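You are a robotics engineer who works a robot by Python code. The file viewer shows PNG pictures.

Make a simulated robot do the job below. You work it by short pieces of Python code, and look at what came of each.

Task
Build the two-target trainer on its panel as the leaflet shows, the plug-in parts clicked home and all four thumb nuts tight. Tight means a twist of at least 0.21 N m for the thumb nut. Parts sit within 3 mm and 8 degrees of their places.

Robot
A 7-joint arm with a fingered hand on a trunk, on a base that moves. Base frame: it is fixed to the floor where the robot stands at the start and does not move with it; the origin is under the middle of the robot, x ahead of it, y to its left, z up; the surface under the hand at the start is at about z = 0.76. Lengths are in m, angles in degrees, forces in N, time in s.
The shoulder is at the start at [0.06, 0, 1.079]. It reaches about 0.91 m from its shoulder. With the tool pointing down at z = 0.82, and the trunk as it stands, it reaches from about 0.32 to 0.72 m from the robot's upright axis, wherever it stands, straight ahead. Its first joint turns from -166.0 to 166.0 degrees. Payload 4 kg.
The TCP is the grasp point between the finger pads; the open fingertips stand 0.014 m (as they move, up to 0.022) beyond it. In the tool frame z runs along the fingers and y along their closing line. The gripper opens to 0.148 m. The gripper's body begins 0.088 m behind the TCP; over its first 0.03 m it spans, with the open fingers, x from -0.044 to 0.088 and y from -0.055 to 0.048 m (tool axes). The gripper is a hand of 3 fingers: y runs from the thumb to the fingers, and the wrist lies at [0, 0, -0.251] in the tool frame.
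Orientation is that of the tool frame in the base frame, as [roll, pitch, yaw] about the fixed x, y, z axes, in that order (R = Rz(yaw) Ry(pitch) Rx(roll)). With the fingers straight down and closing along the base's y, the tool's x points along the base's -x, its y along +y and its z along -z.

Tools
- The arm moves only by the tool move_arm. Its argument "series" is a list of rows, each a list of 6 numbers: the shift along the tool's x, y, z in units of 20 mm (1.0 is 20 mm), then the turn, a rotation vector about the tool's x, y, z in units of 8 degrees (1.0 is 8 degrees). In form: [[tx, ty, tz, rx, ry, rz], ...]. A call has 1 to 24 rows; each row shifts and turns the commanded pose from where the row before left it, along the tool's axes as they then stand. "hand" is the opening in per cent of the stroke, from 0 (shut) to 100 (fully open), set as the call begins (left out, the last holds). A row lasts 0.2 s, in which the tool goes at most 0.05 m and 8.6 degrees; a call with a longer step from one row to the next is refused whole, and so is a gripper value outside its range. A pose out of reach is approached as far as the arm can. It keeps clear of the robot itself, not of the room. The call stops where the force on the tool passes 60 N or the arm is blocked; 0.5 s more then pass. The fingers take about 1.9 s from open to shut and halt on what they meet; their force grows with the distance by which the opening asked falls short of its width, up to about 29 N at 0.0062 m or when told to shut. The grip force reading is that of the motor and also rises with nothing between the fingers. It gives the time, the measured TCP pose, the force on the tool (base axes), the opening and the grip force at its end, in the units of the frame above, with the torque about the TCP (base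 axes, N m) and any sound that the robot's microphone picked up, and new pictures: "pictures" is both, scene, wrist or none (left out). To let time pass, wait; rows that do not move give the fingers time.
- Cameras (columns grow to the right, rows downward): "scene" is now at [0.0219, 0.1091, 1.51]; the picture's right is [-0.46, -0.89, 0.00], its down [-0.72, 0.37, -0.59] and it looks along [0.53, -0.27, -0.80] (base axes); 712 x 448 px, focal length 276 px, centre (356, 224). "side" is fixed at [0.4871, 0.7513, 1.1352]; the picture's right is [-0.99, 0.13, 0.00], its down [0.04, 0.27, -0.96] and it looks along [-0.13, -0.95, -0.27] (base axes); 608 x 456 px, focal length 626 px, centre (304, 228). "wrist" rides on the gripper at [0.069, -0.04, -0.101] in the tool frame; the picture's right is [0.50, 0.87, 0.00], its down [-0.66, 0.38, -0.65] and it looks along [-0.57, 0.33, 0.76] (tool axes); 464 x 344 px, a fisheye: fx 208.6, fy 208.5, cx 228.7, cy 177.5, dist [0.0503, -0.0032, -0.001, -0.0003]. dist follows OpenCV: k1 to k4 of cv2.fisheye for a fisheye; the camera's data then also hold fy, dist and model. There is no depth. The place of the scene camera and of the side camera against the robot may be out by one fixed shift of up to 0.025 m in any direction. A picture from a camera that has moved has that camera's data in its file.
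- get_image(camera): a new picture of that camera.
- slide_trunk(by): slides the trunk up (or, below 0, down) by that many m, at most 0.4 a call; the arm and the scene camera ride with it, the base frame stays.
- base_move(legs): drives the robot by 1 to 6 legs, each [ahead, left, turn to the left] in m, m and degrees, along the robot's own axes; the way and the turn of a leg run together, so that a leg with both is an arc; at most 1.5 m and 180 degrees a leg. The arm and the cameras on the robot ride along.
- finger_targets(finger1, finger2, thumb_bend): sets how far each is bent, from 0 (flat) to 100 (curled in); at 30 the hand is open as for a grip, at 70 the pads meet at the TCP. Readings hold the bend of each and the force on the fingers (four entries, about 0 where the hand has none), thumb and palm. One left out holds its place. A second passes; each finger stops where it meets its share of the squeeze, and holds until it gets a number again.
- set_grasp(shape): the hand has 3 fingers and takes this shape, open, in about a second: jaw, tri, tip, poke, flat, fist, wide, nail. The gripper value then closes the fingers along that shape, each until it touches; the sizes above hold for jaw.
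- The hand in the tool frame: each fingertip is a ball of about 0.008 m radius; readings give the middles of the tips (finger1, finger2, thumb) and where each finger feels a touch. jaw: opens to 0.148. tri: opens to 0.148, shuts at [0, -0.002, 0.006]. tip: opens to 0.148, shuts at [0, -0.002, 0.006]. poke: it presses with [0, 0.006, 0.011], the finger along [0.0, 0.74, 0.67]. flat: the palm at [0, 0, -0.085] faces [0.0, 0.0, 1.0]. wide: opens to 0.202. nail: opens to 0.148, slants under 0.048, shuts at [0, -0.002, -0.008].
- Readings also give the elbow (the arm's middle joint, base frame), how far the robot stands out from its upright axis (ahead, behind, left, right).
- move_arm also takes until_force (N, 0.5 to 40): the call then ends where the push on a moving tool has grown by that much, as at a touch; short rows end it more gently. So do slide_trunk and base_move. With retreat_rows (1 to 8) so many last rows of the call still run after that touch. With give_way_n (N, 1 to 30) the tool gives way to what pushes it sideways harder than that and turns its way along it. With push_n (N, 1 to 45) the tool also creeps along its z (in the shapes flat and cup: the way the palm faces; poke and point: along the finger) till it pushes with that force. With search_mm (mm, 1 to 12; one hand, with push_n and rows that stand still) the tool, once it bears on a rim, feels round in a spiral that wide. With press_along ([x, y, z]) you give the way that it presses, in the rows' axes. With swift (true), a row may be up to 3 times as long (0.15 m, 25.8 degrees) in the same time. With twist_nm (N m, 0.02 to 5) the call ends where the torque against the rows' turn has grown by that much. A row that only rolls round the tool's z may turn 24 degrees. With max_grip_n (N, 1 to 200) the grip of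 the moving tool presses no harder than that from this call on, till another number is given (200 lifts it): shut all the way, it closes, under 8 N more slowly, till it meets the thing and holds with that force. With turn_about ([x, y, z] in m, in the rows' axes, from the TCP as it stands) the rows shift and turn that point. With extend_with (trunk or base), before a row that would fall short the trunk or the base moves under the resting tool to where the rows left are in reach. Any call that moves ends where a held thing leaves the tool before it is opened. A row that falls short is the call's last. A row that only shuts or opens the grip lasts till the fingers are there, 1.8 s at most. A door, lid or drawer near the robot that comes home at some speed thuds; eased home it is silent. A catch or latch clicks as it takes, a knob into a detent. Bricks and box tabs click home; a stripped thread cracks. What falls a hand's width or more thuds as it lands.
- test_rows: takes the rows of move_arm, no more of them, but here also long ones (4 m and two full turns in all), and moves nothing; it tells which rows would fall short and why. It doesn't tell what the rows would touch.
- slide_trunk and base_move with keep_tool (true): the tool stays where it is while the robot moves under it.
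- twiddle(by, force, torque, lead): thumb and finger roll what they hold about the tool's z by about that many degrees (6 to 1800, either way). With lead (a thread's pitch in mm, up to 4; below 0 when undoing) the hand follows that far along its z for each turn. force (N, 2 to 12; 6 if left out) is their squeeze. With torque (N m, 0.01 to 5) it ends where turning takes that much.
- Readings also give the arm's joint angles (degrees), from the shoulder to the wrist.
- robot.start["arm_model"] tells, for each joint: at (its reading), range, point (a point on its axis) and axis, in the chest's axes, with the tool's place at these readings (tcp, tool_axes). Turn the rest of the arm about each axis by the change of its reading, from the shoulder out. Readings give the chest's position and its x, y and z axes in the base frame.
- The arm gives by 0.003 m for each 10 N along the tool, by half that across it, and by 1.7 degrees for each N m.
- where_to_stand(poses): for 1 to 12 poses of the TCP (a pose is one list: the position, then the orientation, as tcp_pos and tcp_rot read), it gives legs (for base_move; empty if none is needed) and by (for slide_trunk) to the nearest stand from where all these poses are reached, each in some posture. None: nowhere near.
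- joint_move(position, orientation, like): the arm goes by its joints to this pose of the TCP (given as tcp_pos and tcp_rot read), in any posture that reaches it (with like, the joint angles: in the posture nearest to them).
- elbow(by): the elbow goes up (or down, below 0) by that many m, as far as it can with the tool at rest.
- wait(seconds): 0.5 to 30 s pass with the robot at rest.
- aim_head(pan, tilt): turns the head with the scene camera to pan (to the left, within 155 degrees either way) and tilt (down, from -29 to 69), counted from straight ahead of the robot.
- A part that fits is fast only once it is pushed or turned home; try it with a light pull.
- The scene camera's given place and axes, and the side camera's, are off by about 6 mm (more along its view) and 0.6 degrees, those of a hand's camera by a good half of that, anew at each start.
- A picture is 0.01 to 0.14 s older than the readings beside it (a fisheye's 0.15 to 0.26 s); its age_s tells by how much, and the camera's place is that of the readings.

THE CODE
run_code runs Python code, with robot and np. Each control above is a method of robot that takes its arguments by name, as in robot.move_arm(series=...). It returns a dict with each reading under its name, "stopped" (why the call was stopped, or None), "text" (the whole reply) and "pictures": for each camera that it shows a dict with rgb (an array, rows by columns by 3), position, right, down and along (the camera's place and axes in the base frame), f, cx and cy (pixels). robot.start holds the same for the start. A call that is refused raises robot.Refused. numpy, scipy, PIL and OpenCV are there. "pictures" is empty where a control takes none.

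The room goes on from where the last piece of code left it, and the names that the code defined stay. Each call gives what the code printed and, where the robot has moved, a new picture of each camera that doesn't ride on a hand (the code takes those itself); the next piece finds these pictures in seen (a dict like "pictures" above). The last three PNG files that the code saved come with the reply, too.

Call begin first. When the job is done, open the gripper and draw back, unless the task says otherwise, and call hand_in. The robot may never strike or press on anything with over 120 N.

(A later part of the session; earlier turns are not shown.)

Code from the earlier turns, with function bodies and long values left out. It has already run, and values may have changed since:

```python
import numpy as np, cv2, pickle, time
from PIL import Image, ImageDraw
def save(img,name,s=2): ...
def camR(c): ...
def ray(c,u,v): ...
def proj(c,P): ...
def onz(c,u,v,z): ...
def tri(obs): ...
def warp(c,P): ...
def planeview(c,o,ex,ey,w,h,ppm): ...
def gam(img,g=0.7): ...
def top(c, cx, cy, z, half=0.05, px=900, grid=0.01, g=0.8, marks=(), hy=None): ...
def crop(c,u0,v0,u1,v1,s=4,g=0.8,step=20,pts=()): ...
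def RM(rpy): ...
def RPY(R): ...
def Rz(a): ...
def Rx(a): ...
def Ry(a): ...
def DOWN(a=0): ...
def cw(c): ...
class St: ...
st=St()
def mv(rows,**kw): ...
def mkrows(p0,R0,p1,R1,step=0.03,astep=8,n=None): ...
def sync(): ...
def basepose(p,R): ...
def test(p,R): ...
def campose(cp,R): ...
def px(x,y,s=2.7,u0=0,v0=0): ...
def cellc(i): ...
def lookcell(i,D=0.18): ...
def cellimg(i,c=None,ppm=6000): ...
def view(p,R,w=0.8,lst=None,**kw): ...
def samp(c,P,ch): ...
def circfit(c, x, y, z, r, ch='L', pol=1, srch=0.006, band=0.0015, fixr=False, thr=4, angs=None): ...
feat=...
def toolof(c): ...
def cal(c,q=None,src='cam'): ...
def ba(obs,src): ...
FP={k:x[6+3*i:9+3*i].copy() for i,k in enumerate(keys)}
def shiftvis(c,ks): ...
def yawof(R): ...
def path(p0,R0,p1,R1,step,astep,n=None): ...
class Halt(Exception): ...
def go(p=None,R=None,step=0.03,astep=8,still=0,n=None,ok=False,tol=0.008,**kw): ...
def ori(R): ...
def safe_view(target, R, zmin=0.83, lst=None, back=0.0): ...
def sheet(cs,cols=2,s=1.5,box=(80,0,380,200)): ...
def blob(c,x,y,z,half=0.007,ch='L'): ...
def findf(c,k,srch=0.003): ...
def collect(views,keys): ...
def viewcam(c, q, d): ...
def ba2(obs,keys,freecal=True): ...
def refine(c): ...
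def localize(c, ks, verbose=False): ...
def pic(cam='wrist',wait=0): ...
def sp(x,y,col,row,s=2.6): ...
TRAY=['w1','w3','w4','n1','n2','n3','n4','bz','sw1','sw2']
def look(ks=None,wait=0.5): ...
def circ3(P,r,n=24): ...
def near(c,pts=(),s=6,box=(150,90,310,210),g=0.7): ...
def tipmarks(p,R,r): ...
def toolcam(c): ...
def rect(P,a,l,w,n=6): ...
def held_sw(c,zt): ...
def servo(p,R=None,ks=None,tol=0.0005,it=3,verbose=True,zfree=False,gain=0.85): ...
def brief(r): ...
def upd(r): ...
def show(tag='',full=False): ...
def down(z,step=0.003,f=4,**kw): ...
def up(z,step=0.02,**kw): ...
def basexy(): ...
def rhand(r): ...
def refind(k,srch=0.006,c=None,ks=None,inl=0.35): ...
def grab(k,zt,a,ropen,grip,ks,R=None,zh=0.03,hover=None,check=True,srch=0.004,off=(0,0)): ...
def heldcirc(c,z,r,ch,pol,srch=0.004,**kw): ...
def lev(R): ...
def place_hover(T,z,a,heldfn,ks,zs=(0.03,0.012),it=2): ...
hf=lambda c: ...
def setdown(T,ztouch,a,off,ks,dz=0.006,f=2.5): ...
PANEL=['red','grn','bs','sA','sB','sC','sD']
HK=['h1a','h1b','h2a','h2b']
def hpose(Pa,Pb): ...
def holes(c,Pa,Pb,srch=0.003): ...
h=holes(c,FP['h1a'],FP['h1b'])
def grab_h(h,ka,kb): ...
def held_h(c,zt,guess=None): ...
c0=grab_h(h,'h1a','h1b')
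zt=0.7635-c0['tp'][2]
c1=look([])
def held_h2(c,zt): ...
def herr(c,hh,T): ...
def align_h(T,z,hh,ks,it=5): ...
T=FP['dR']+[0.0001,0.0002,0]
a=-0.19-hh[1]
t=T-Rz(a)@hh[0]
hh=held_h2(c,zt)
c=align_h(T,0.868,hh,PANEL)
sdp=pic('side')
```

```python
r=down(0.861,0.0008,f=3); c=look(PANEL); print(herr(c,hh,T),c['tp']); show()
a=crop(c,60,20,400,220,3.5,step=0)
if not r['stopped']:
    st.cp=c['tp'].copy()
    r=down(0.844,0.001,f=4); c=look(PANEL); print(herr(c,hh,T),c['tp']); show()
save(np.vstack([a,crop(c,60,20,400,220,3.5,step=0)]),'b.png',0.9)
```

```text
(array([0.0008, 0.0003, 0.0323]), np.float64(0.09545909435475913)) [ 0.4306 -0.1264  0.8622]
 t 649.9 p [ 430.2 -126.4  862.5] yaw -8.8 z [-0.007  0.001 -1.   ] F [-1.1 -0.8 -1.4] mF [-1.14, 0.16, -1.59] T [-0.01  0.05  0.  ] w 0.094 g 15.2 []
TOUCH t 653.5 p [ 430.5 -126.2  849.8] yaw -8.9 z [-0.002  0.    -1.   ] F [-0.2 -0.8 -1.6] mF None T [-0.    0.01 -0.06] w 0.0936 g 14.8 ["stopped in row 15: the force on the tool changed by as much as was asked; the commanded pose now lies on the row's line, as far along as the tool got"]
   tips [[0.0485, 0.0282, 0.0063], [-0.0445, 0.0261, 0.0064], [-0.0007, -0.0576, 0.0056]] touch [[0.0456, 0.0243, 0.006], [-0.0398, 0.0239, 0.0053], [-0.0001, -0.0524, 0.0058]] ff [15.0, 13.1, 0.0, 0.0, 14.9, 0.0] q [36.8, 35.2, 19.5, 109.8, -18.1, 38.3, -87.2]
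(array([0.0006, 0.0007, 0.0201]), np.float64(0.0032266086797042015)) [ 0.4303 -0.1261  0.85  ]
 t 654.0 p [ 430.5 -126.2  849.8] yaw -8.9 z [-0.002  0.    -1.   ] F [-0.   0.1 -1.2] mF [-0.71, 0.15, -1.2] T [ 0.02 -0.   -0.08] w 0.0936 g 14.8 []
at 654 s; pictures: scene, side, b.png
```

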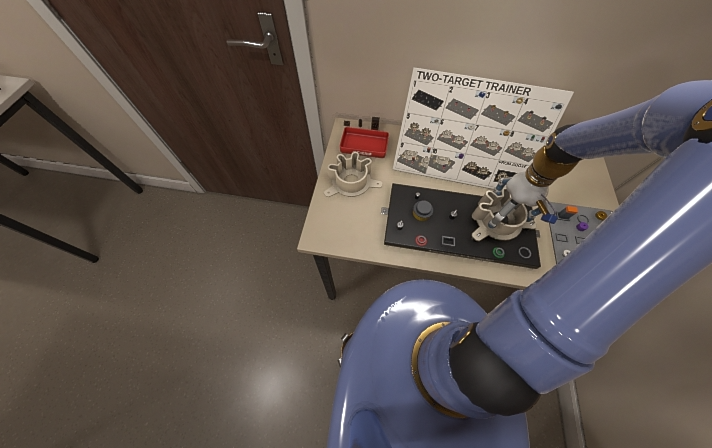

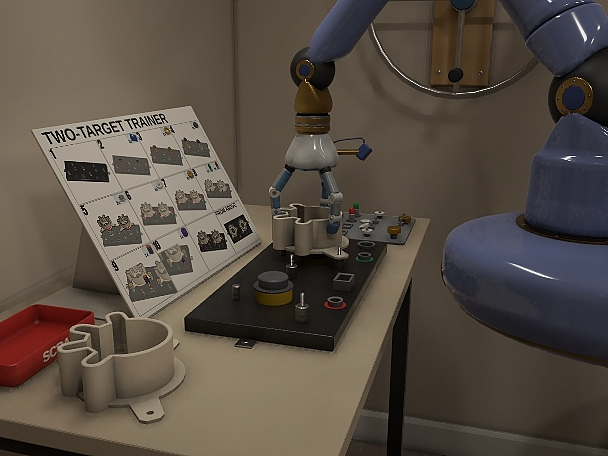

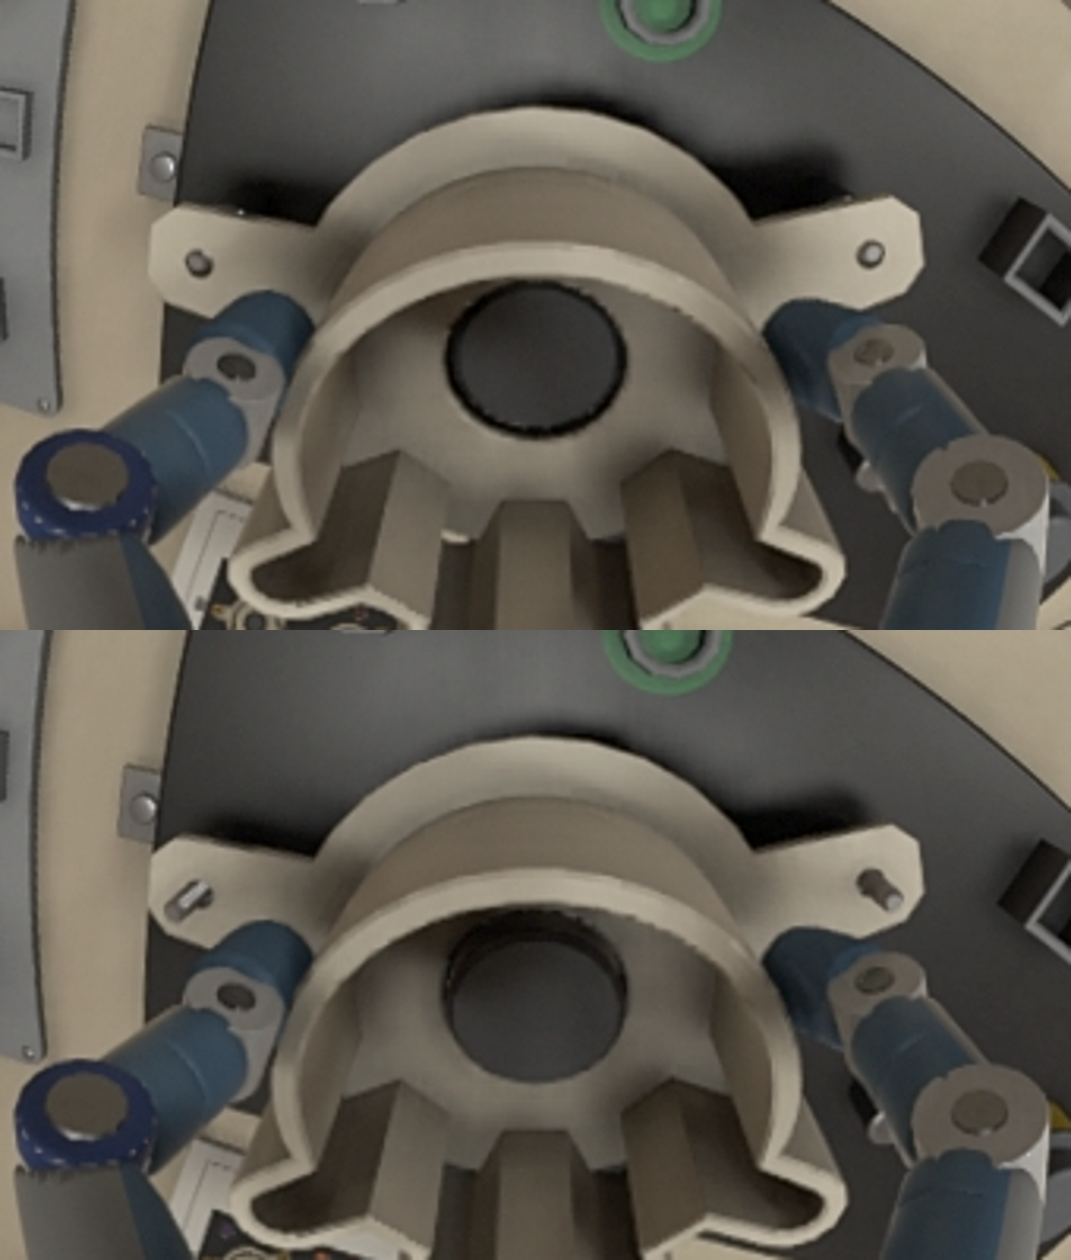

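```python
r=mv([[0]*6]*5,push_n=4); show(); sync(); c=look(PANEL); print(c['tp'])
mv([[0]*6]*2,hand=rhand(0.064)); show(); up(0.90,0.008); c=look(PANEL)
sdp=pic('side'); a=crop(sdp,250,170,400,300,5,step=0)
go([0.45,0.20,0.92],DOWN(-8)); go([0.5253,0.3193,0.90]); go([0.5253,0.3193,0.84],step=0.01)
c=look([]); h=holes(c,FP['h2a'],FP['h2b'])
save(a,'a.png',1); save(crop(c,0,0,464,344,2,step=0),'b.png',1)
```

```text
t 655.1 p [ 430.4 -126.2  849.4] yaw -8.9 z [-0.002  0.    -1.   ] F [-1.  -0.4  1.6] mF [-0.78, 0.41, 1.72] T [ 0.05 -0.08 -0.03] w 0.0935 g 15.5 []
[ 0.4303 -0.1262  0.8496]
 t 657.6 p [ 430.6 -126.3  849.4] yaw -8.7 z [-0.004 -0.001 -1.   ] F [-0.1  0.4  0.7] mF [-0.22, 0.05, -0.23] T [ 0.01  0.02 -0.02] w 0.1103 g 0.2 []
housing [525.8 319.4 763.5] yaw -0.72 L 161.9 [(np.float64(3.7), np.float64(1.0)), (np.float64(3.8), np.float64(1.0))]
at 666 s; pictures: scene, side, a.png, b.png
```

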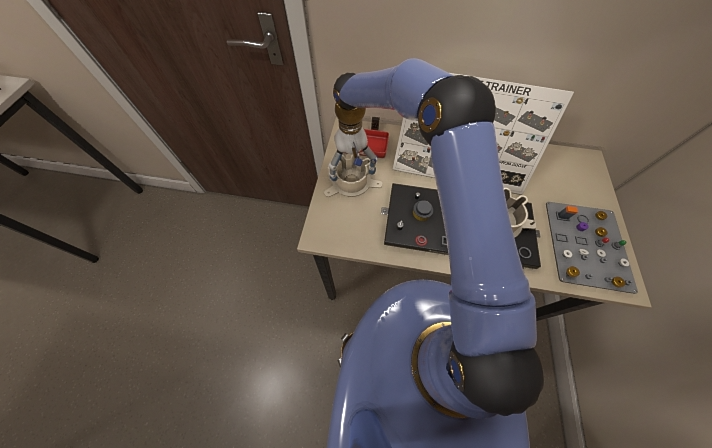

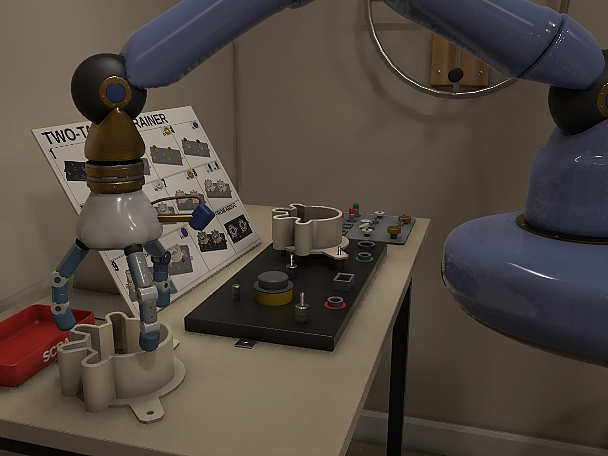

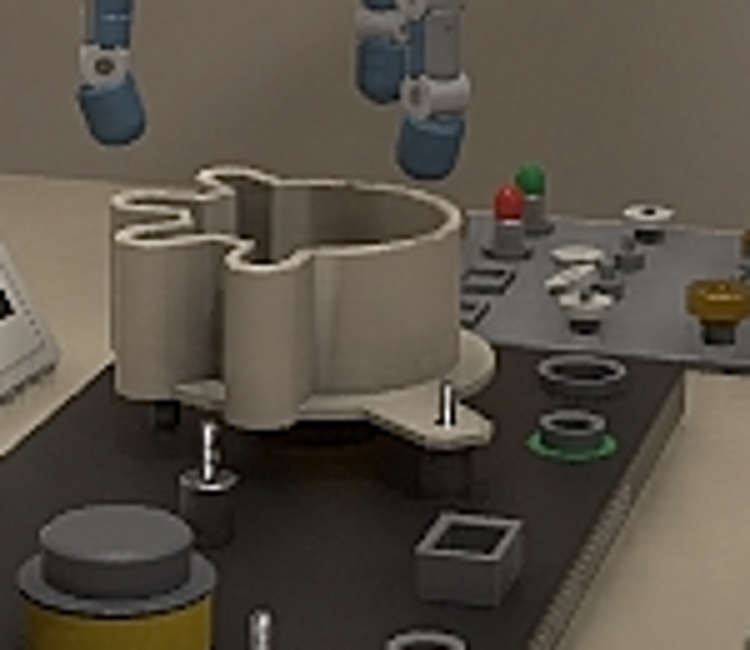

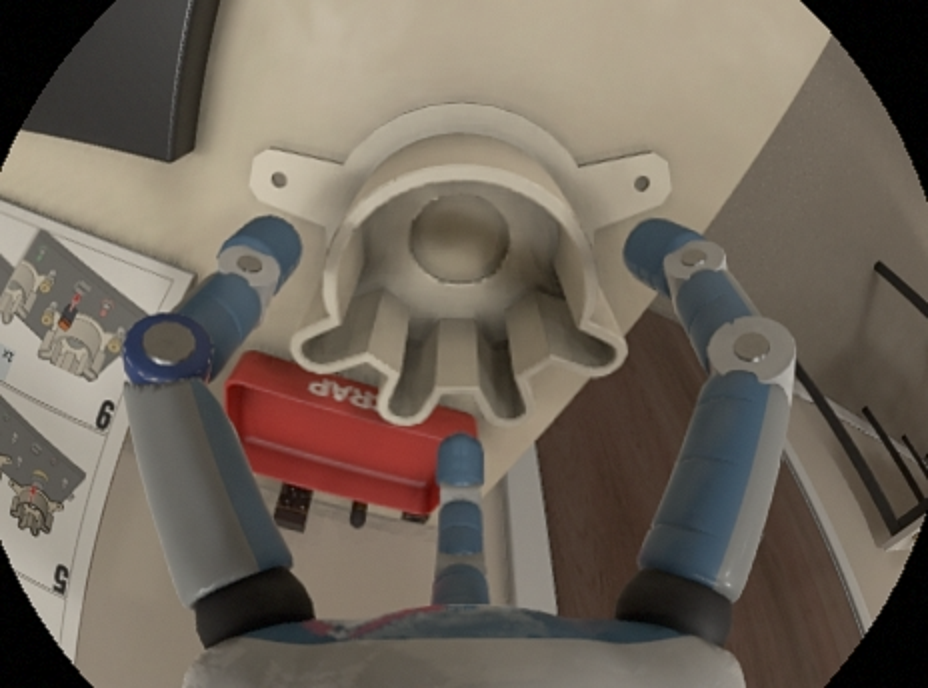

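```python
c0=grab_h(h,'h2a','h2b'); zt=0.7635-c0['tp'][2]; hh=held_h2(c0,zt)
up(0.82,0.003); up(0.90,0.012); c1=look([]); show(full=True); hh=held_h2(c1,zt)
go([0.43,0.28,0.90],step=0.02)
T=FP['dL']+[0.0001,0.0002,0]
a=-0.19-hh[1]; t=T-Rz(a)@hh[0]; t[2]=0.90
go(t,DOWN(a),step=0.02); c=look(PANEL); hh=held_h2(c,zt); print(hh)
zh=0.8245-hh[0][2]+0.001; t[2]=zh; go(t,step=0.008)
c=align_h(T,zh,hh,PANEL)
save(crop(c,60,20,400,300,3.5,step=0,pts=[[*FP[k][:2],0.8195] for k in ('sA','sB')]),'b.png',1)
```

```text
servo 2 err [0.1 0.1 0.7] 0.46 ['h2a', 'h2b'] at [525.7 319.3 831.3]
servo 1 err [ 0.8  1.2 -0.4] 0.45 ['h2a', 'h2b'] at [525.  318.2 807.4]
grip t 673.9 p [524.5 318.5 807.4] yaw -7.8 z [ 0.002  0.003 -1.   ] F [-0.6 -0.6  0.3] mF [-0.27, 0.09, 0.14] T [-0.04  0.02  0.02] w 0.0951 g 15.6 []
   tips [[0.0483, 0.0261, 0.006], [-0.0478, 0.0267, 0.005], [0.0001, -0.056, 0.0062]] touch [[0.0428, 0.0253, 0.0059], [-0.0439, 0.0253, 0.0064], [-0.0015, -0.0517, 0.0064]] ff [12.8, 13.2, 0.0, 0.1, 11.3, 0.0] q [-17.6, 58.8, 21.1, 71.7, -22.6, 53.3, -39.3]
housing [  1.    0.5 -44.1] yaw 7.44 L 162.4 [(np.float64(3.7), np.float64(1.0)), (np.float64(3.8), np.float64(1.0))]
 t 678.3 p [524.4 320.4 899.9] yaw -7.8 z [ 0.002  0.003 -1.   ] F [-0.3  0.5 -1.3] mF [-0.28, 0.58, -1.5] T [-0.01  0.01  0.  ] w 0.094 g 14.4 []
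   tips [[0.0471, 0.0273, 0.0056], [-0.0472, 0.0276, 0.0058], [0.0007, -0.0554, 0.0064]] touch [[0.0429, 0.0247, 0.0051], [-0.0443, 0.0254, 0.0058], [-0.0013, -0.0496, 0.0057]] ff [13.4, 14.5, 0.0, 0.0, 11.5, 0.0] q [-16.7, 50.6, 23.2, 70.1, -19.9, 62.9, -40.8]
housing [  1.1   0.6 -44.1] yaw 7.26 L 162.1 [(np.float64(3.7), np.float64(1.0)), (np.float64(3.9), np.float64(1.0))]
housing [  1.5   1.1 -44.1] yaw 7.07 L 161.9 [(np.float64(3.8), np.float64(1.0)), (np.float64(3.6), np.float64(1.0))]
(array([ 0.0017,  0.0013, -0.0447]), np.float64(7.071800496507443))
0 [ 2.   1.3 39.1] yaw 0.02 tilt 0.09 ['red'] 0.871
1 [ 0.2  1.  37.7] yaw -0.05 tilt 0.09 ['red'] 0.8695
2 [-0.5  0.  38.4] yaw -0.04 tilt 0.11 ['red'] 0.8703
at 687 s; pictures: scene, side, b.png
```

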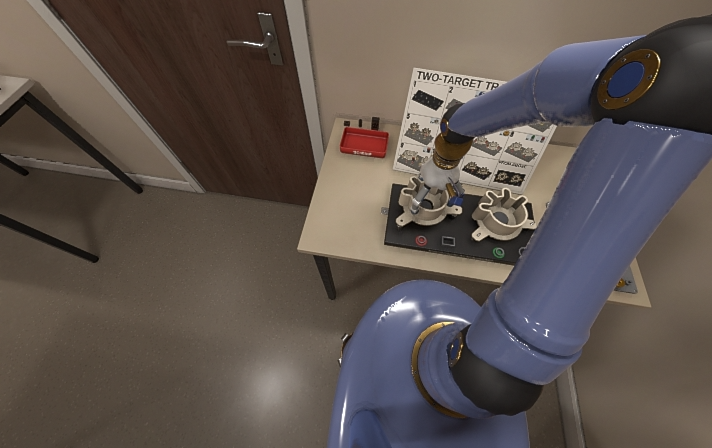

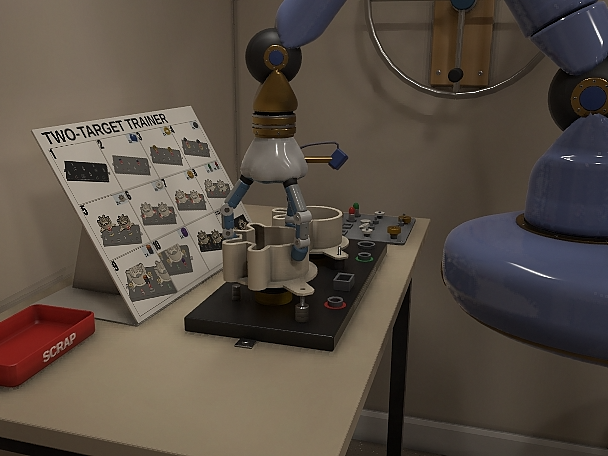

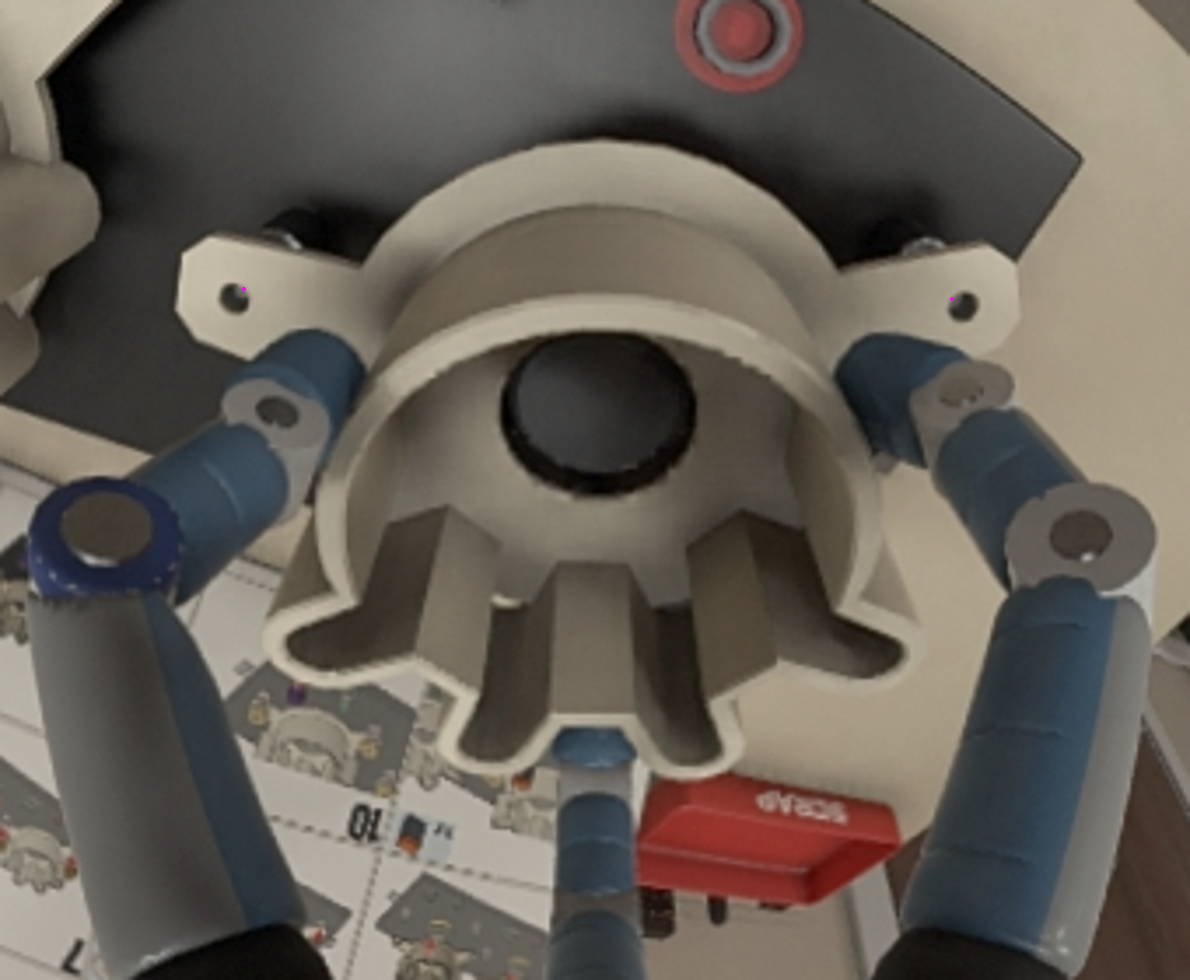

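```python
h2=held_h2(c,zt); print(h2)
if h2 is not None and np.linalg.norm((h2[0]-hh[0])[:2])<0.001: hh=h2
c=align_h(T,zh-0.0005,hh,PANEL,it=3)
r=down(zh-0.008,0.0008,f=3); c=look(PANEL); print(herr(c,hh,T),c['tp']); show()
a=crop(c,60,20,400,220,3.5,step=0)
if not r['stopped']:
    st.cp=c['tp'].copy()
    r=down(0.846,0.001,f=4); c=look(PANEL); print(herr(c,hh,T),c['tp']); show()
save(np.vstack([a,crop(c,60,20,400,220,3.5,step=0)]),'b.png',0.9)
```

```text
housing [  1.4   1.3 -44.1] yaw 7.23 L 162.1 [(np.float64(3.7), np.float64(1.0)), (np.float64(3.7), np.float64(1.0))]
(array([ 0.0015,  0.0014, -0.0446]), np.float64(7.225435629514607))
0 [-0.6  0.2 38.5] yaw 0.11 tilt 0.11 ['red'] 0.8702
1 [ 0.8 -0.8 39.1] yaw 0.14 tilt 0.07 ['red'] 0.8708
2 [ 0.7  0.2 37.8] yaw 0.08 tilt 0.09 ['red'] 0.8695
(array([ 0.0001, -0.0005,  0.0307]), np.float64(0.13368782312211153)) [0.427  0.0856 0.8624]
 t 691.9 p [427.   84.6 863.5] yaw -7.3 z [-0.    -0.002 -1.   ] F [ 0.1 -0.2 -1.5] mF [-0.1, 0.04, -1.91] T [-0.03  0.02 -0.03] w 0.094 g 15.3 []
TOUCH t 695.1 p [425.6  85.2 851.7] yaw -7.3 z [-0.    -0.002 -1.   ] F [ 0.4  0.2 -0.8] mF None T [ 0.   -0.01 -0.02] w 0.094 g 15.0 ["stopped in row 13: the force on the tool changed by as much as was asked; the commanded pose now lies on the row's line, as far along as the tool got"]
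   tips [[0.0472, 0.0266, 0.0061], [-0.0477, 0.028, 0.0063], [0.0007, -0.0554, 0.0064]] touch [[0.0421, 0.0254, 0.0059], [-0.0436, 0.0255, 0.006], [-0.001, -0.0505, 0.0057]] ff [13.9, 15.1, 0.1, 0.0, 10.7, 0.1] q [11.6, 31.9, 22.9, 116.8, -21.0, 35.2, -57.1]
(array([-0.0008, -0.0002,  0.0201]), np.float64(0.12891756364690782)) [0.426  0.0859 0.8518]
 t 695.6 p [425.6  85.2 851.7] yaw -7.3 z [-0.    -0.002 -1.   ] F [-0.6  0.4 -0.2] mF [-0.17, 0.21, -0.89] T [-0.01 -0.03  0.03] w 0.094 g 14.9 []
at 696 s; pictures: scene, side, b.png
```

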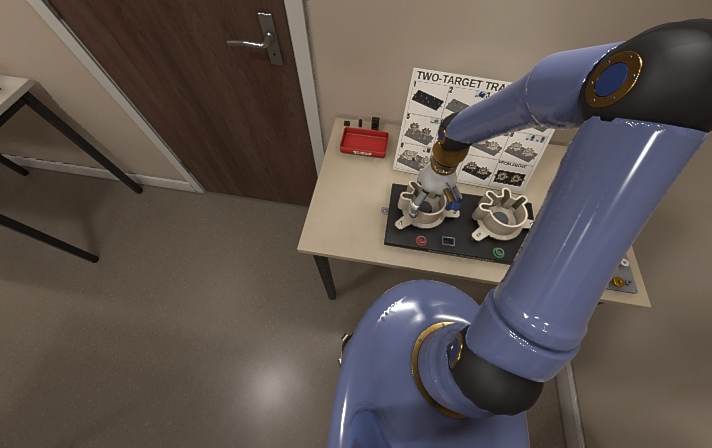

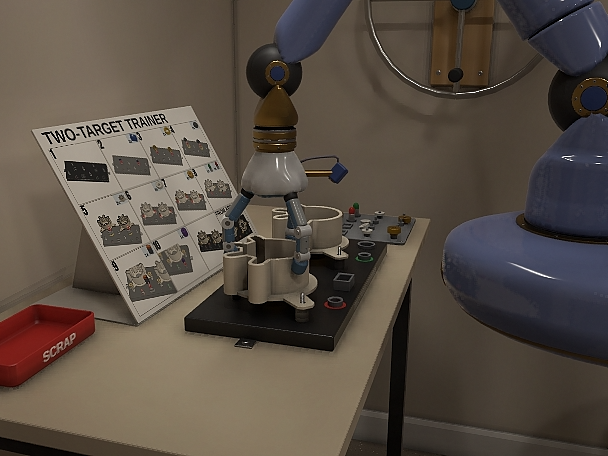

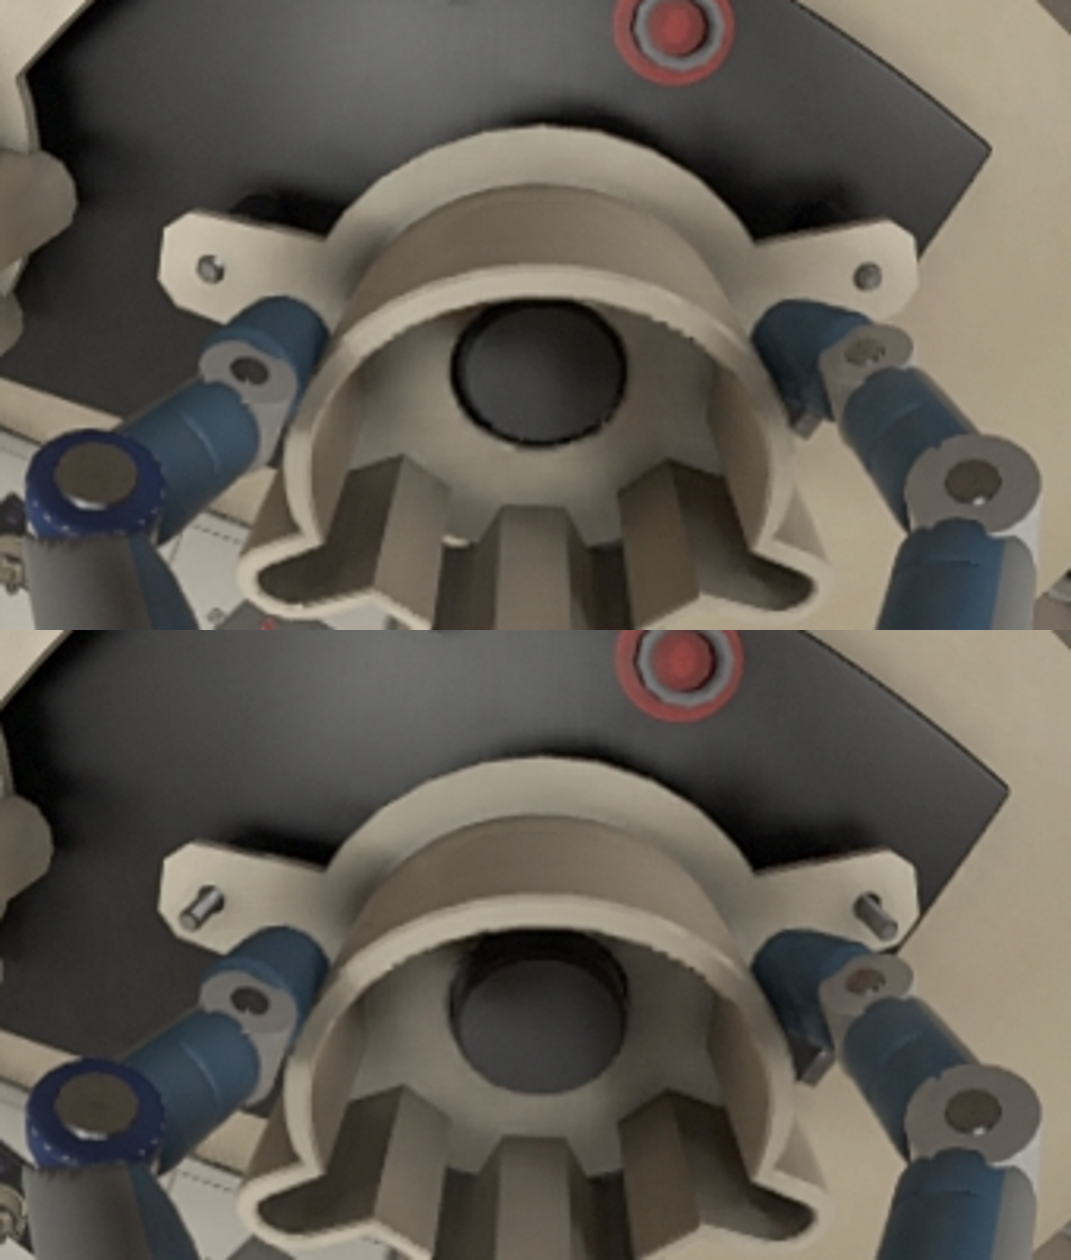

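```python
r=mv([[0]*6]*5,push_n=4); show(); sync()
mv([[0]*6]*2,hand=rhand(0.064)); up(0.92,0.008)
go([0.44,-0.10,0.95],DOWN(-30),hand=100)
r=robot.base_move(legs=[[-0.025,-0.19,0]],keep_tool=True); upd(r); sync(); print(basexy(),brief(r))
r=robot.aim_head(pan=-10,tilt=62); upd(r)
PANEL=['red','grn','bs']
pv2=[]
for p,a in [([0.42,0.10,0.90],-30),([0.42,-0.03,0.90],-30),([0.42,-0.16,0.90],-30)]:
    localize(view(p,DOWN(a),lst=pv2),PANEL,True)
tv3=[]
localize(view([0.42,-0.38,0.86],DOWN(-30),lst=tv3),TRAY,True)
save(top(pv2[1],0.43,-0.02,0.807,half=0.12,hy=0.24,px=1500,grid=0.02),'a.png',1)
save(top(tv3[0],0.44,-0.40,0.775,half=0.11,hy=0.11,px=1000,grid=0.02),'b.png',1)
```

```text
t 696.8 p [425.7  85.2 851.3] yaw -7.3 z [ 0.002 -0.    -1.   ] F [ 0.4 -0.5  4.1] mF [-0.16, 0.08, 1.7] T [ 0.03 -0.03 -0.02] w 0.0939 g 15.1 []
(array([-0.0644, -0.1538]), 0.5) []
273 err [ 4.3  1.  -0.2] [ 0.05  0.09 -0.  ] [-15.3, 37.6, 21.3, 94.3, -16.4, 51.3, -16.7] [-0.1194, -0.1171, 1.0788]
['red'] [-0.9  0.4 -0. ] [ 0.03 -0.06]
274 err [-0.1 -1.4 -1.9] [ 0.05  0.09 -0.2 ] [0.9, 29.7, 21.0, 108.4, -14.5, 44.6, -31.7] [-0.1194, -0.1172, 1.0788]
['red', 'grn'] [0.2 0.1 0.1] [ 0.04 -0.13  0.02  0.16]
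275 err [-1.2 -0.3 -1.2] [ 0.1   0.17 -0.1 ] [17.1, 27.1, 19.6, 112.4, -12.9, 42.8, -49.6] [-0.1194, -0.1172, 1.0788]
['grn', 'bs'] [-0.2  0.7 -0.1] [ 0.    0.03  0.04 -0.05]
276 err [-0.6 -1.5 -0.1] [ 0.01  0.22 -0.2 ] [40.3, 38.4, 15.7, 100.1, -14.2, 43.5, -77.1] [-0.1194, -0.1173, 1.0788]
['w1', 'w3', 'w4', 'n2', 'n4', 'bz'] [ 1.   0.3 -0.1] [-0.12 -0.01 -0.11  0.03 -0.11 -0.01  0.04 -0.04  0.41 -0.18  0.16  0.24]
at 719 s; pictures: scene, side, a.png, b.png
```

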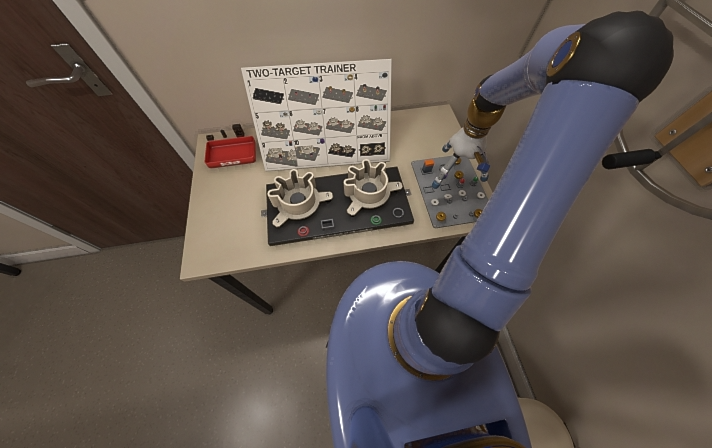

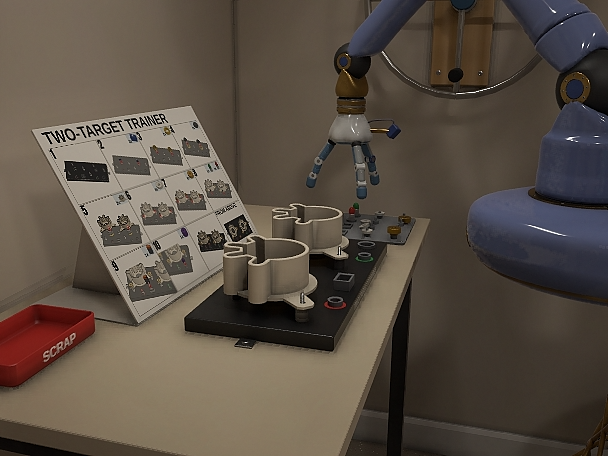

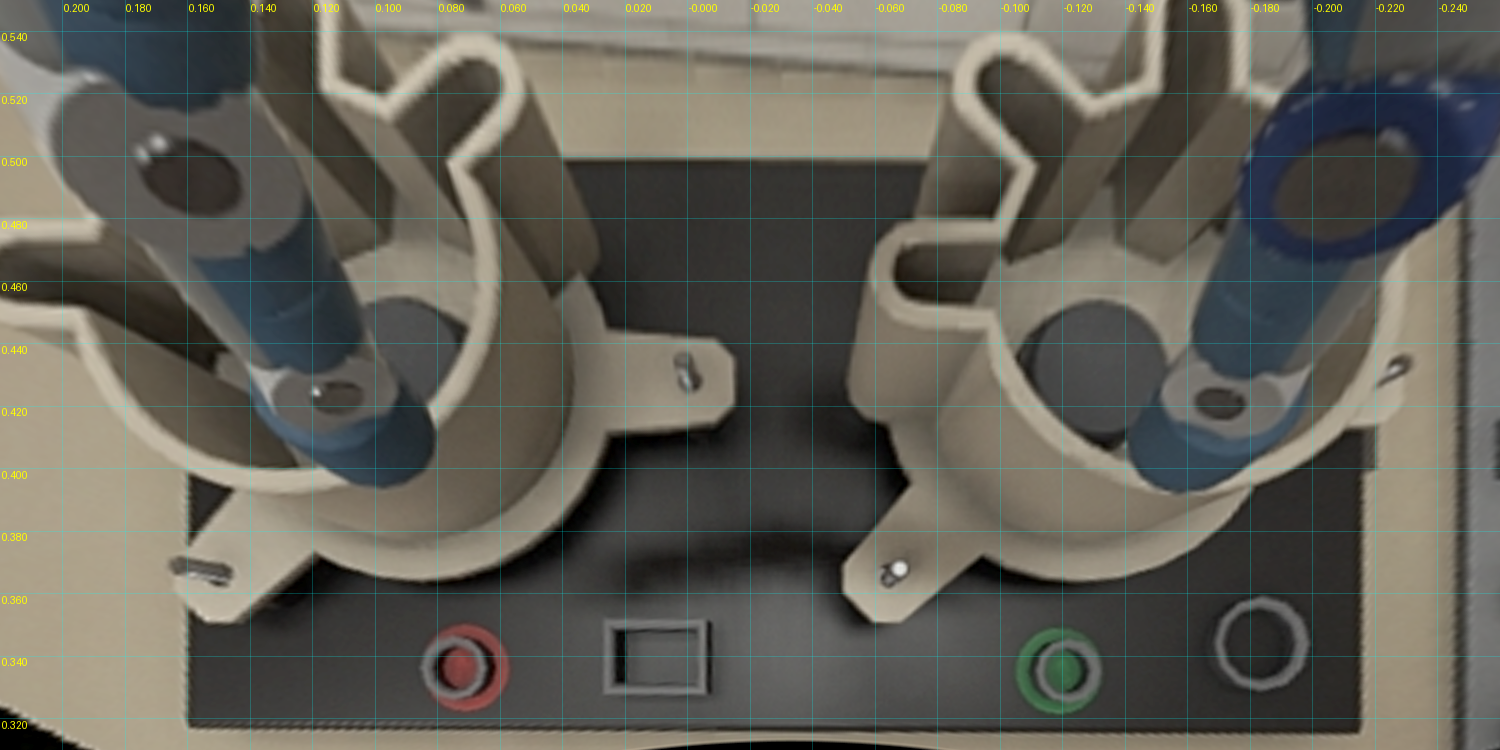

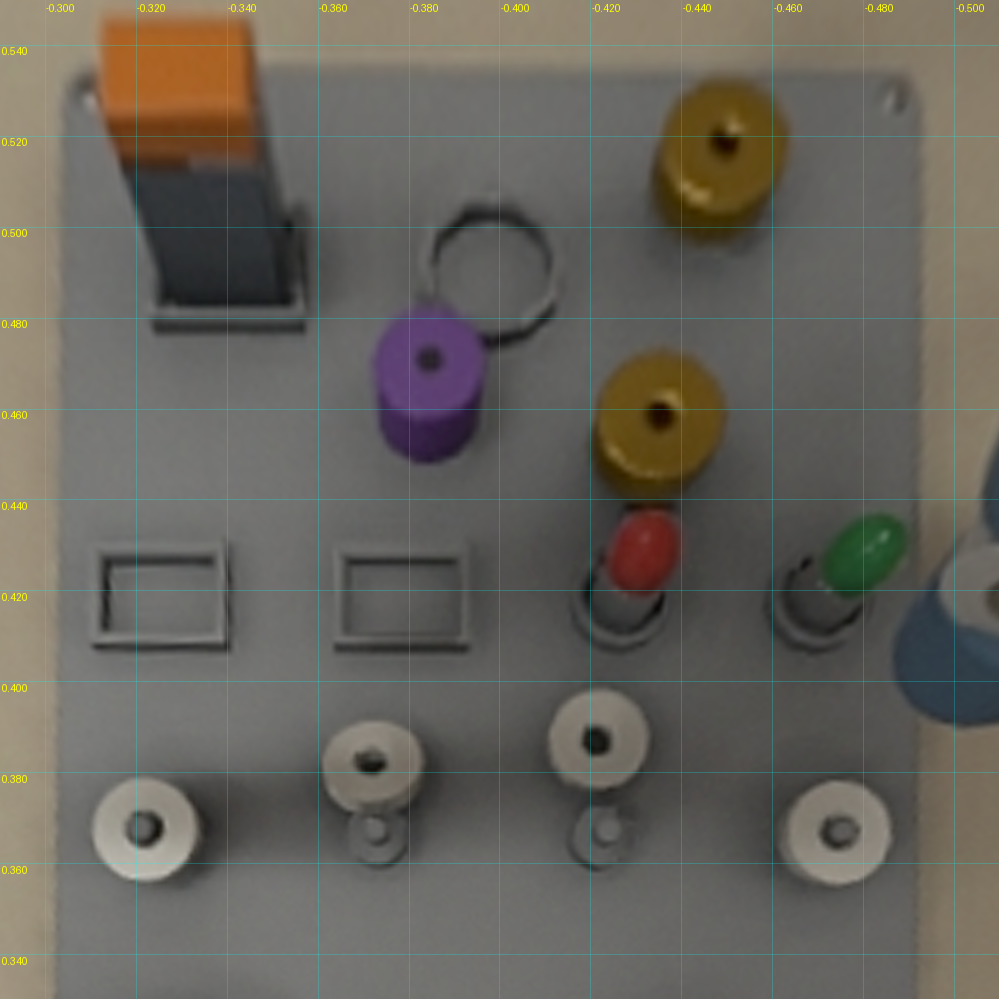

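```python
def fingerview(c,ang,px=600,off=0.0):
    tc=toolcam(c); d=DOWN(0)@np.array([np.cos(np.radians(ang)),np.sin(np.radians(ang)),0]); n=np.cross(d,[0,0,1.]); n*=np.sign(n@tc['position'])
    ppm=px/0.075; img=gam(planeview(tc,np.array([0,0,0.07])+n*off,d,[0,0,-1],0.075,0.09,ppm),0.7)
    im=Image.fromarray(img); dr=ImageDraw.Draw(im,'RGBA')
    for r_ in range(0,75,10): dr.line([(r_*ppm/1e3,0),(r_*ppm/1e3,im.height)],fill=(0,255,255,70)); dr.text((r_*ppm/1e3+2,2),str(r_),fill=(255,255,0))
    for z in range(-10,70,10): v=(70-z)*ppm/1e3; dr.line([(0,v),(im.width,v)],fill=(0,255,255,70)); dr.text((2,v),str(z),fill=(255,255,0))
    return np.array(im)
go([0.33,0.30,0.99],DOWN(-15),hand=rhand(0.021))
mv([[0]*6]*3,hand=rhand(0.021)); c=pic(wait=0.5); print(st.r['fingertips']); sdp=pic('side')
save(np.hstack([fingerview(c,30,520,0.0),fingerview(c,30,520,0.009),fingerview(c,270,520,0.009)]),'a.png',1)
u,v=proj(sdp,st.p); print(u,v)
save(crop(sdp,int(u)-75,max(0,int(v)-130),int(u)+75,int(v)+30,6,step=10),'b.png',1); print(np.linalg.norm(sdp['position']-st.p),sdp['along'],sdp['position'])
```

```text
[[0.0176, 0.0097, 0.0044], [-0.0183, 0.0097, 0.0065], [-0.0004, -0.0215, 0.0058]]
286.4731146521537 200.05943212587374
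0.6293461050963929 [ 0.2655 -0.9244 -0.274 ] [0.1471 0.8832 1.1352]
at 725 s; pictures: scene, side, a.png, b.png
```

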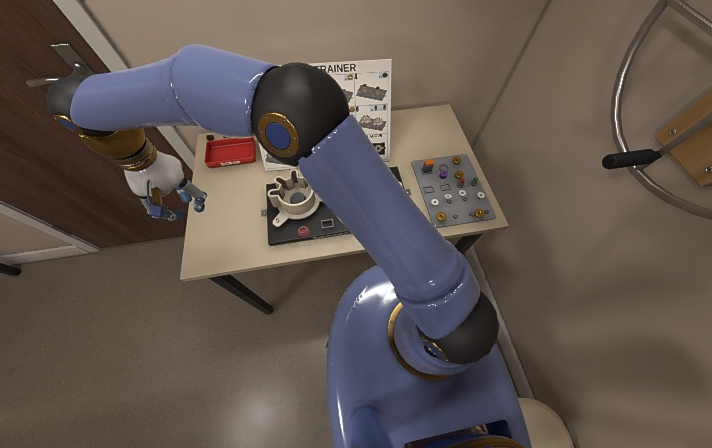

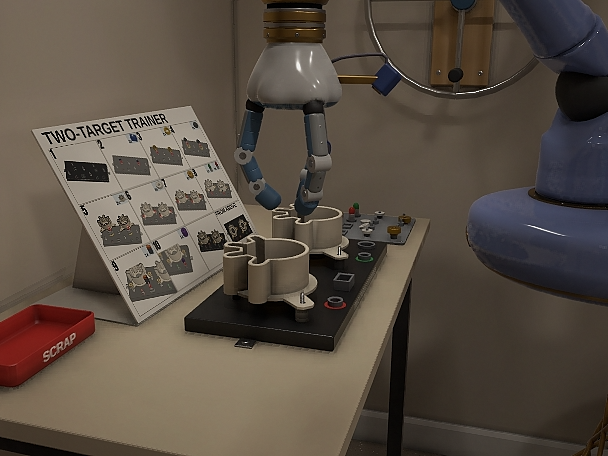

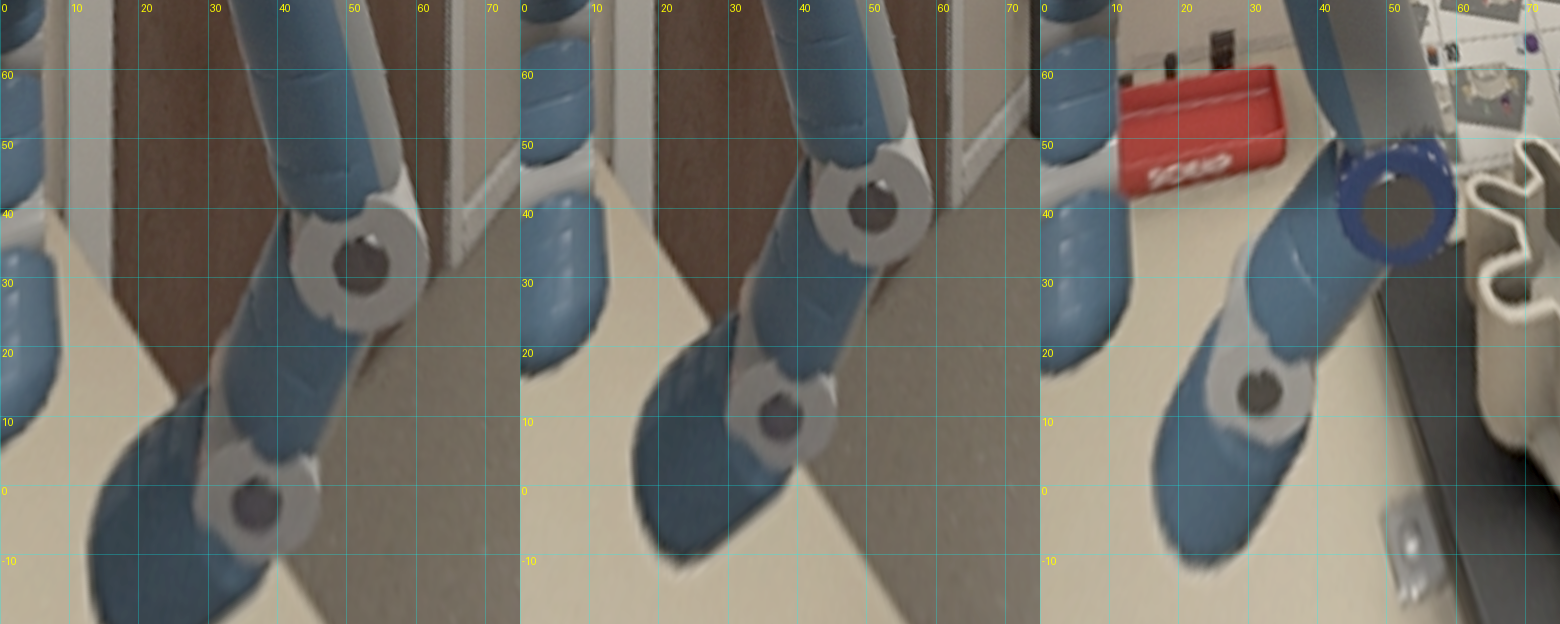

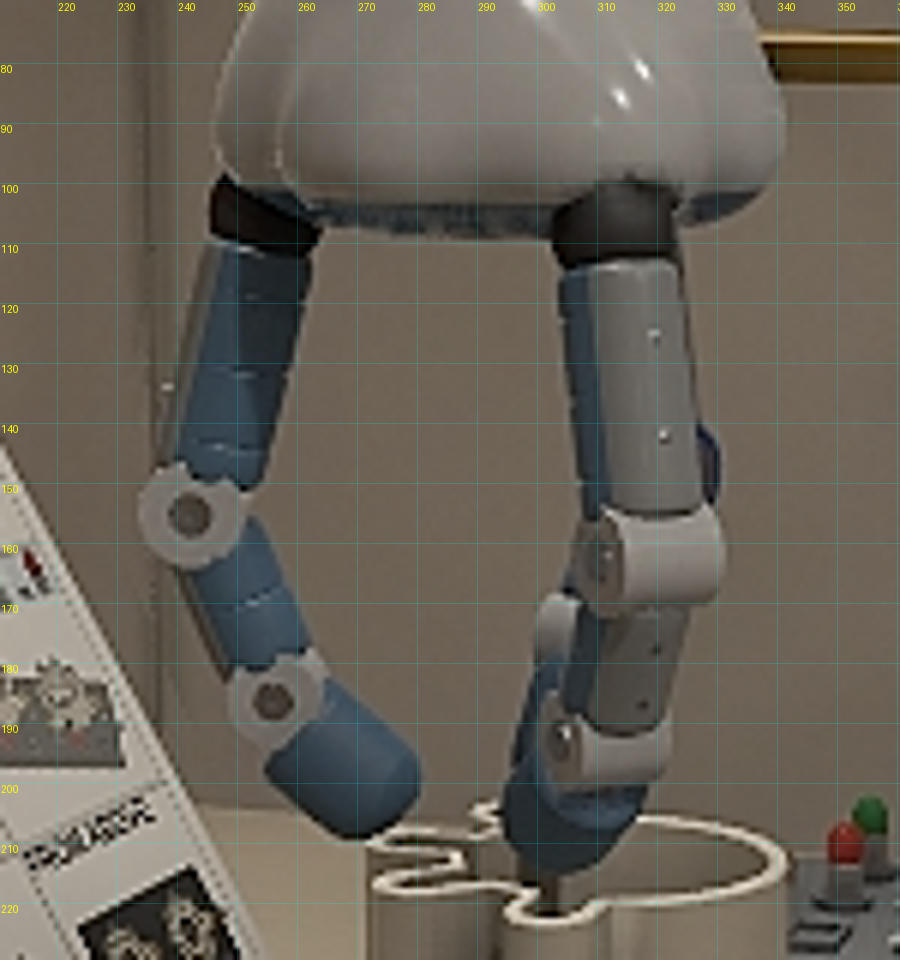

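```python
def seg2d(P,a,b):
    a,b=np.array(a),np.array(b); t=np.clip(((P-a)@(b-a))/((b-a)@(b-a)),0,1); return np.linalg.norm(P-(a+t[...,None]*(b-a)),axis=-1)
def hdist(P):
    out=[]
    for k in ('dL','dR'):
        q=P[...,:2]-FP[k][:2]; d=np.linalg.norm(q,axis=-1)-0.050
        for an in (90,45,0,-45):
            u=np.array([np.cos(np.radians(an)),np.sin(np.radians(an))]); d=np.minimum(d,seg2d(q,0.04*u,0.069*u)-0.011)
        dz=P[...,2]-0.8555
        out.append(np.where((d>0)&(dz>0),np.hypot(d,dz),np.maximum(d,dz)))
    return np.minimum(*out)
def fingerpts(r):
    pts=[]; rad=[]
    for ang,j3 in ((30,(0.0165,0.010)),(150,(0.0165,0.010)),(270,(0.0105,0.013))):
        ch=[(r,-0.006),(r+j3[0],j3[1]),(0.051+(r-0.021)*0.55,0.040),(0.037,0.09)]
        for (a,b) in zip(ch[:-1],ch[1:]):
            for t in np.linspace(0,1,10):
                rr,z=np.array(a)*(1-t)+np.array(b)*t
                pts.append([rr*np.cos(np.radians(ang)),rr*np.sin(np.radians(ang)),-z]); rad.append(0.0085)
    return np.array(pts),np.array(rad)
def clear(p,R,r):
    pts,rad=fingerpts(r); return (hdist(np.array(p)+pts@R.T)-rad).min()
for k in 'ABCD':
    for name,r_,z in (('washer',0.0175,0.824),('washer open',0.0205,0.824),('nut',0.0205,0.827),('nut open',0.0235,0.827)):
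        A=np.arange(-270,85,2.); cl=np.array([clear([*FP['s'+k][:2],z],DOWN(a),r_) for a in A])*1e3
        s=''
        ok=cl>0; i=0
        while i<len(A):
            if ok[i]:
                j=i
                while j+1<len(A) and ok[j+1]: j+=1
                b=i+cl[i:j+1].argmax(); s+=' [%d..%d best %d: %.1f]'%(A[i],A[j],A[b],cl[b]); i=j
            i+=1
        print(k,name,s)
```

```text
A washer  [-254..-234 best -242: 7.4] [-132..-114 best -122: 7.0] [-12..8 best -2: 7.0]
A washer open  [-252..-234 best -242: 6.8] [-130..-114 best -122: 6.2] [-10..6 best -2: 6.2]
A nut  [-256..-234 best -242: 7.3] [-132..-114 best -122: 6.8] [-12..8 best -2: 6.8]
A nut open  [-252..-234 best -242: 6.8] [-130..-114 best -122: 5.9] [-10..6 best -2: 5.9]
B washer  [-262..-258 best -260: 2.2] [-144..-138 best -140: 2.2] [-22..-16 best -20: 2.4]
B washer open  [-262..-260 best -260: 1.4] [-142..-140 best -140: 1.4] [-22..-18 best -20: 1.7]
B nut  [-262..-258 best -260: 1.9] [-144..-138 best -140: 1.9] [-22..-16 best -20: 2.2]
B nut open  [-260..-260 best -260: 1.2] [-142..-140 best -140: 1.2] [-20..-18 best -20: 1.5]
C washer  [-254..-234 best -242: 7.4] [-132..-114 best -122: 7.0] [-12..8 best -2: 7.0]
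C washer open  [-252..-234 best -242: 6.7] [-130..-114 best -122: 6.1] [-10..6 best -2: 6.1]
C nut  [-256..-234 best -242: 7.3] [-132..-114 best -122: 6.7] [-12..8 best -2: 6.7]
C nut open  [-252..-234 best -242: 6.8] [-130..-114 best -122: 5.9] [-10..6 best -2: 5.9]
D washer  [-262..-240 best -254: 7.1] [-144..-122 best -134: 7.5] [-22..-2 best -14: 7.1]
D washer open  [-262..-242 best -254: 6.7] [-142..-124 best -134: 7.0] [-22..-4 best -14: 6.7]
D nut  [-262..-238 best -252: 7.1] [-144..-122 best -134: 7.6] [-22..-2 best -14: 7.0]
D nut open  [-262..-242 best -254: 6.5] [-142..-126 best -134: 6.8] [-22..-6 best -14: 6.5]
at 725 s; pictures: none, as the robot has not moved
```

```python
TRAY=['w3','w4','n1','n2','n3','n4','bz']
go([0.36,0.0,0.95],DOWN(-2)); go([0.37,-0.30,0.92])
c0=grab('w1',0.7838,-2,0.0225,5,TRAY,hover=0.85)
zt=FP['w1'][2]-c0['tp'][2]; print(zt); heldcirc(c0,zt,0.0111,'L',1); heldcirc(c0,zt,0.0033,'L',-1)
up(0.80,0.003); c1=look(TRAY); show(full=True); heldcirc(c1,zt,0.0111,'L',1); heldcirc(c1,zt,0.0033,'L',-1)
save(np.hstack([near(st.cpre,s=5,box=(180,110,280,210)),near(c0,s=5,box=(180,110,280,210)),near(c1,s=5,box=(180,110,280,210))]),'a.png',1)
```

```text
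w1 moved by [ 0.2 -0.4  0. ] inl 1.0 r 11.0
servo 1 err [-0.   0.4 -0.2] 0.26 ['w3', 'w4', 'n1', 'n2'] at [ 367.1 -323.9  814. ]
pre [-2.  -0.4  1.5]
servo 1 err [-0.1  0.8  0.1] 0.32 ['w3', 'w4', 'n1'] at [ 367.2 -324.2  783.7]
grip t 740.9 p [ 365.6 -323.9  783.5] yaw -2.2 z [ 0.004  0.002 -1.   ] F [0.2 0.3 0.9] mF [-0.25, -0.19, 0.19] T [ 0.02 -0.   -0.01] w 0.018 g 4.6 []
   tips [[0.016, 0.009, 0.0045], [-0.0157, 0.0087, 0.0056], [-0.0003, -0.0151, 0.0058]] touch [[0.0101, 0.0067, 0.005], [-0.0099, 0.0052, 0.0064], [0.0002, -0.0084, 0.006]] ff [4.1, 4.5, 0.0, 0.1, 4.1, 0.1] q [37.3, 40.5, 14.5, 116.8, -21.9, 25.2, -93.8]
-0.005210440398753735
held (array([-0.2,  1.9, -5.2]), np.float64(11.1), np.float64(0.64))
held (array([-0. ,  1.9, -5.2]), np.float64(4.2), np.float64(0.93))
 t 743.6 p [ 367.2 -322.6  800.6] yaw -2.2 z [ 0.004  0.002 -1.   ] F [ 0.4  0.1 -0.3] mF [0.05, 0.34, -0.16] T [-0.   -0.02 -0.02] w 0.018 g 4.6 []
   tips [[0.0157, 0.0097, 0.0053], [-0.0157, 0.0087, 0.0056], [-0.0003, -0.0151, 0.0058]] touch [[0.0098, 0.0066, 0.0057], [-0.0102, 0.006, 0.0061], [-0.0003, -0.009, 0.0061]] ff [4.0, 4.2, 0.1, 0.0, 3.9, 0.1] q [38.2, 38.2, 15.7, 117.1, -21.0, 27.2, -94.4]
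held (array([-0.5,  2.2, -5.2]), np.float64(11.1), np.float64(0.47))
held (array([-1.3,  1.9, -5.2]), np.float64(3.5), np.float64(0.97))
at 744 s; pictures: scene, side, a.png
```

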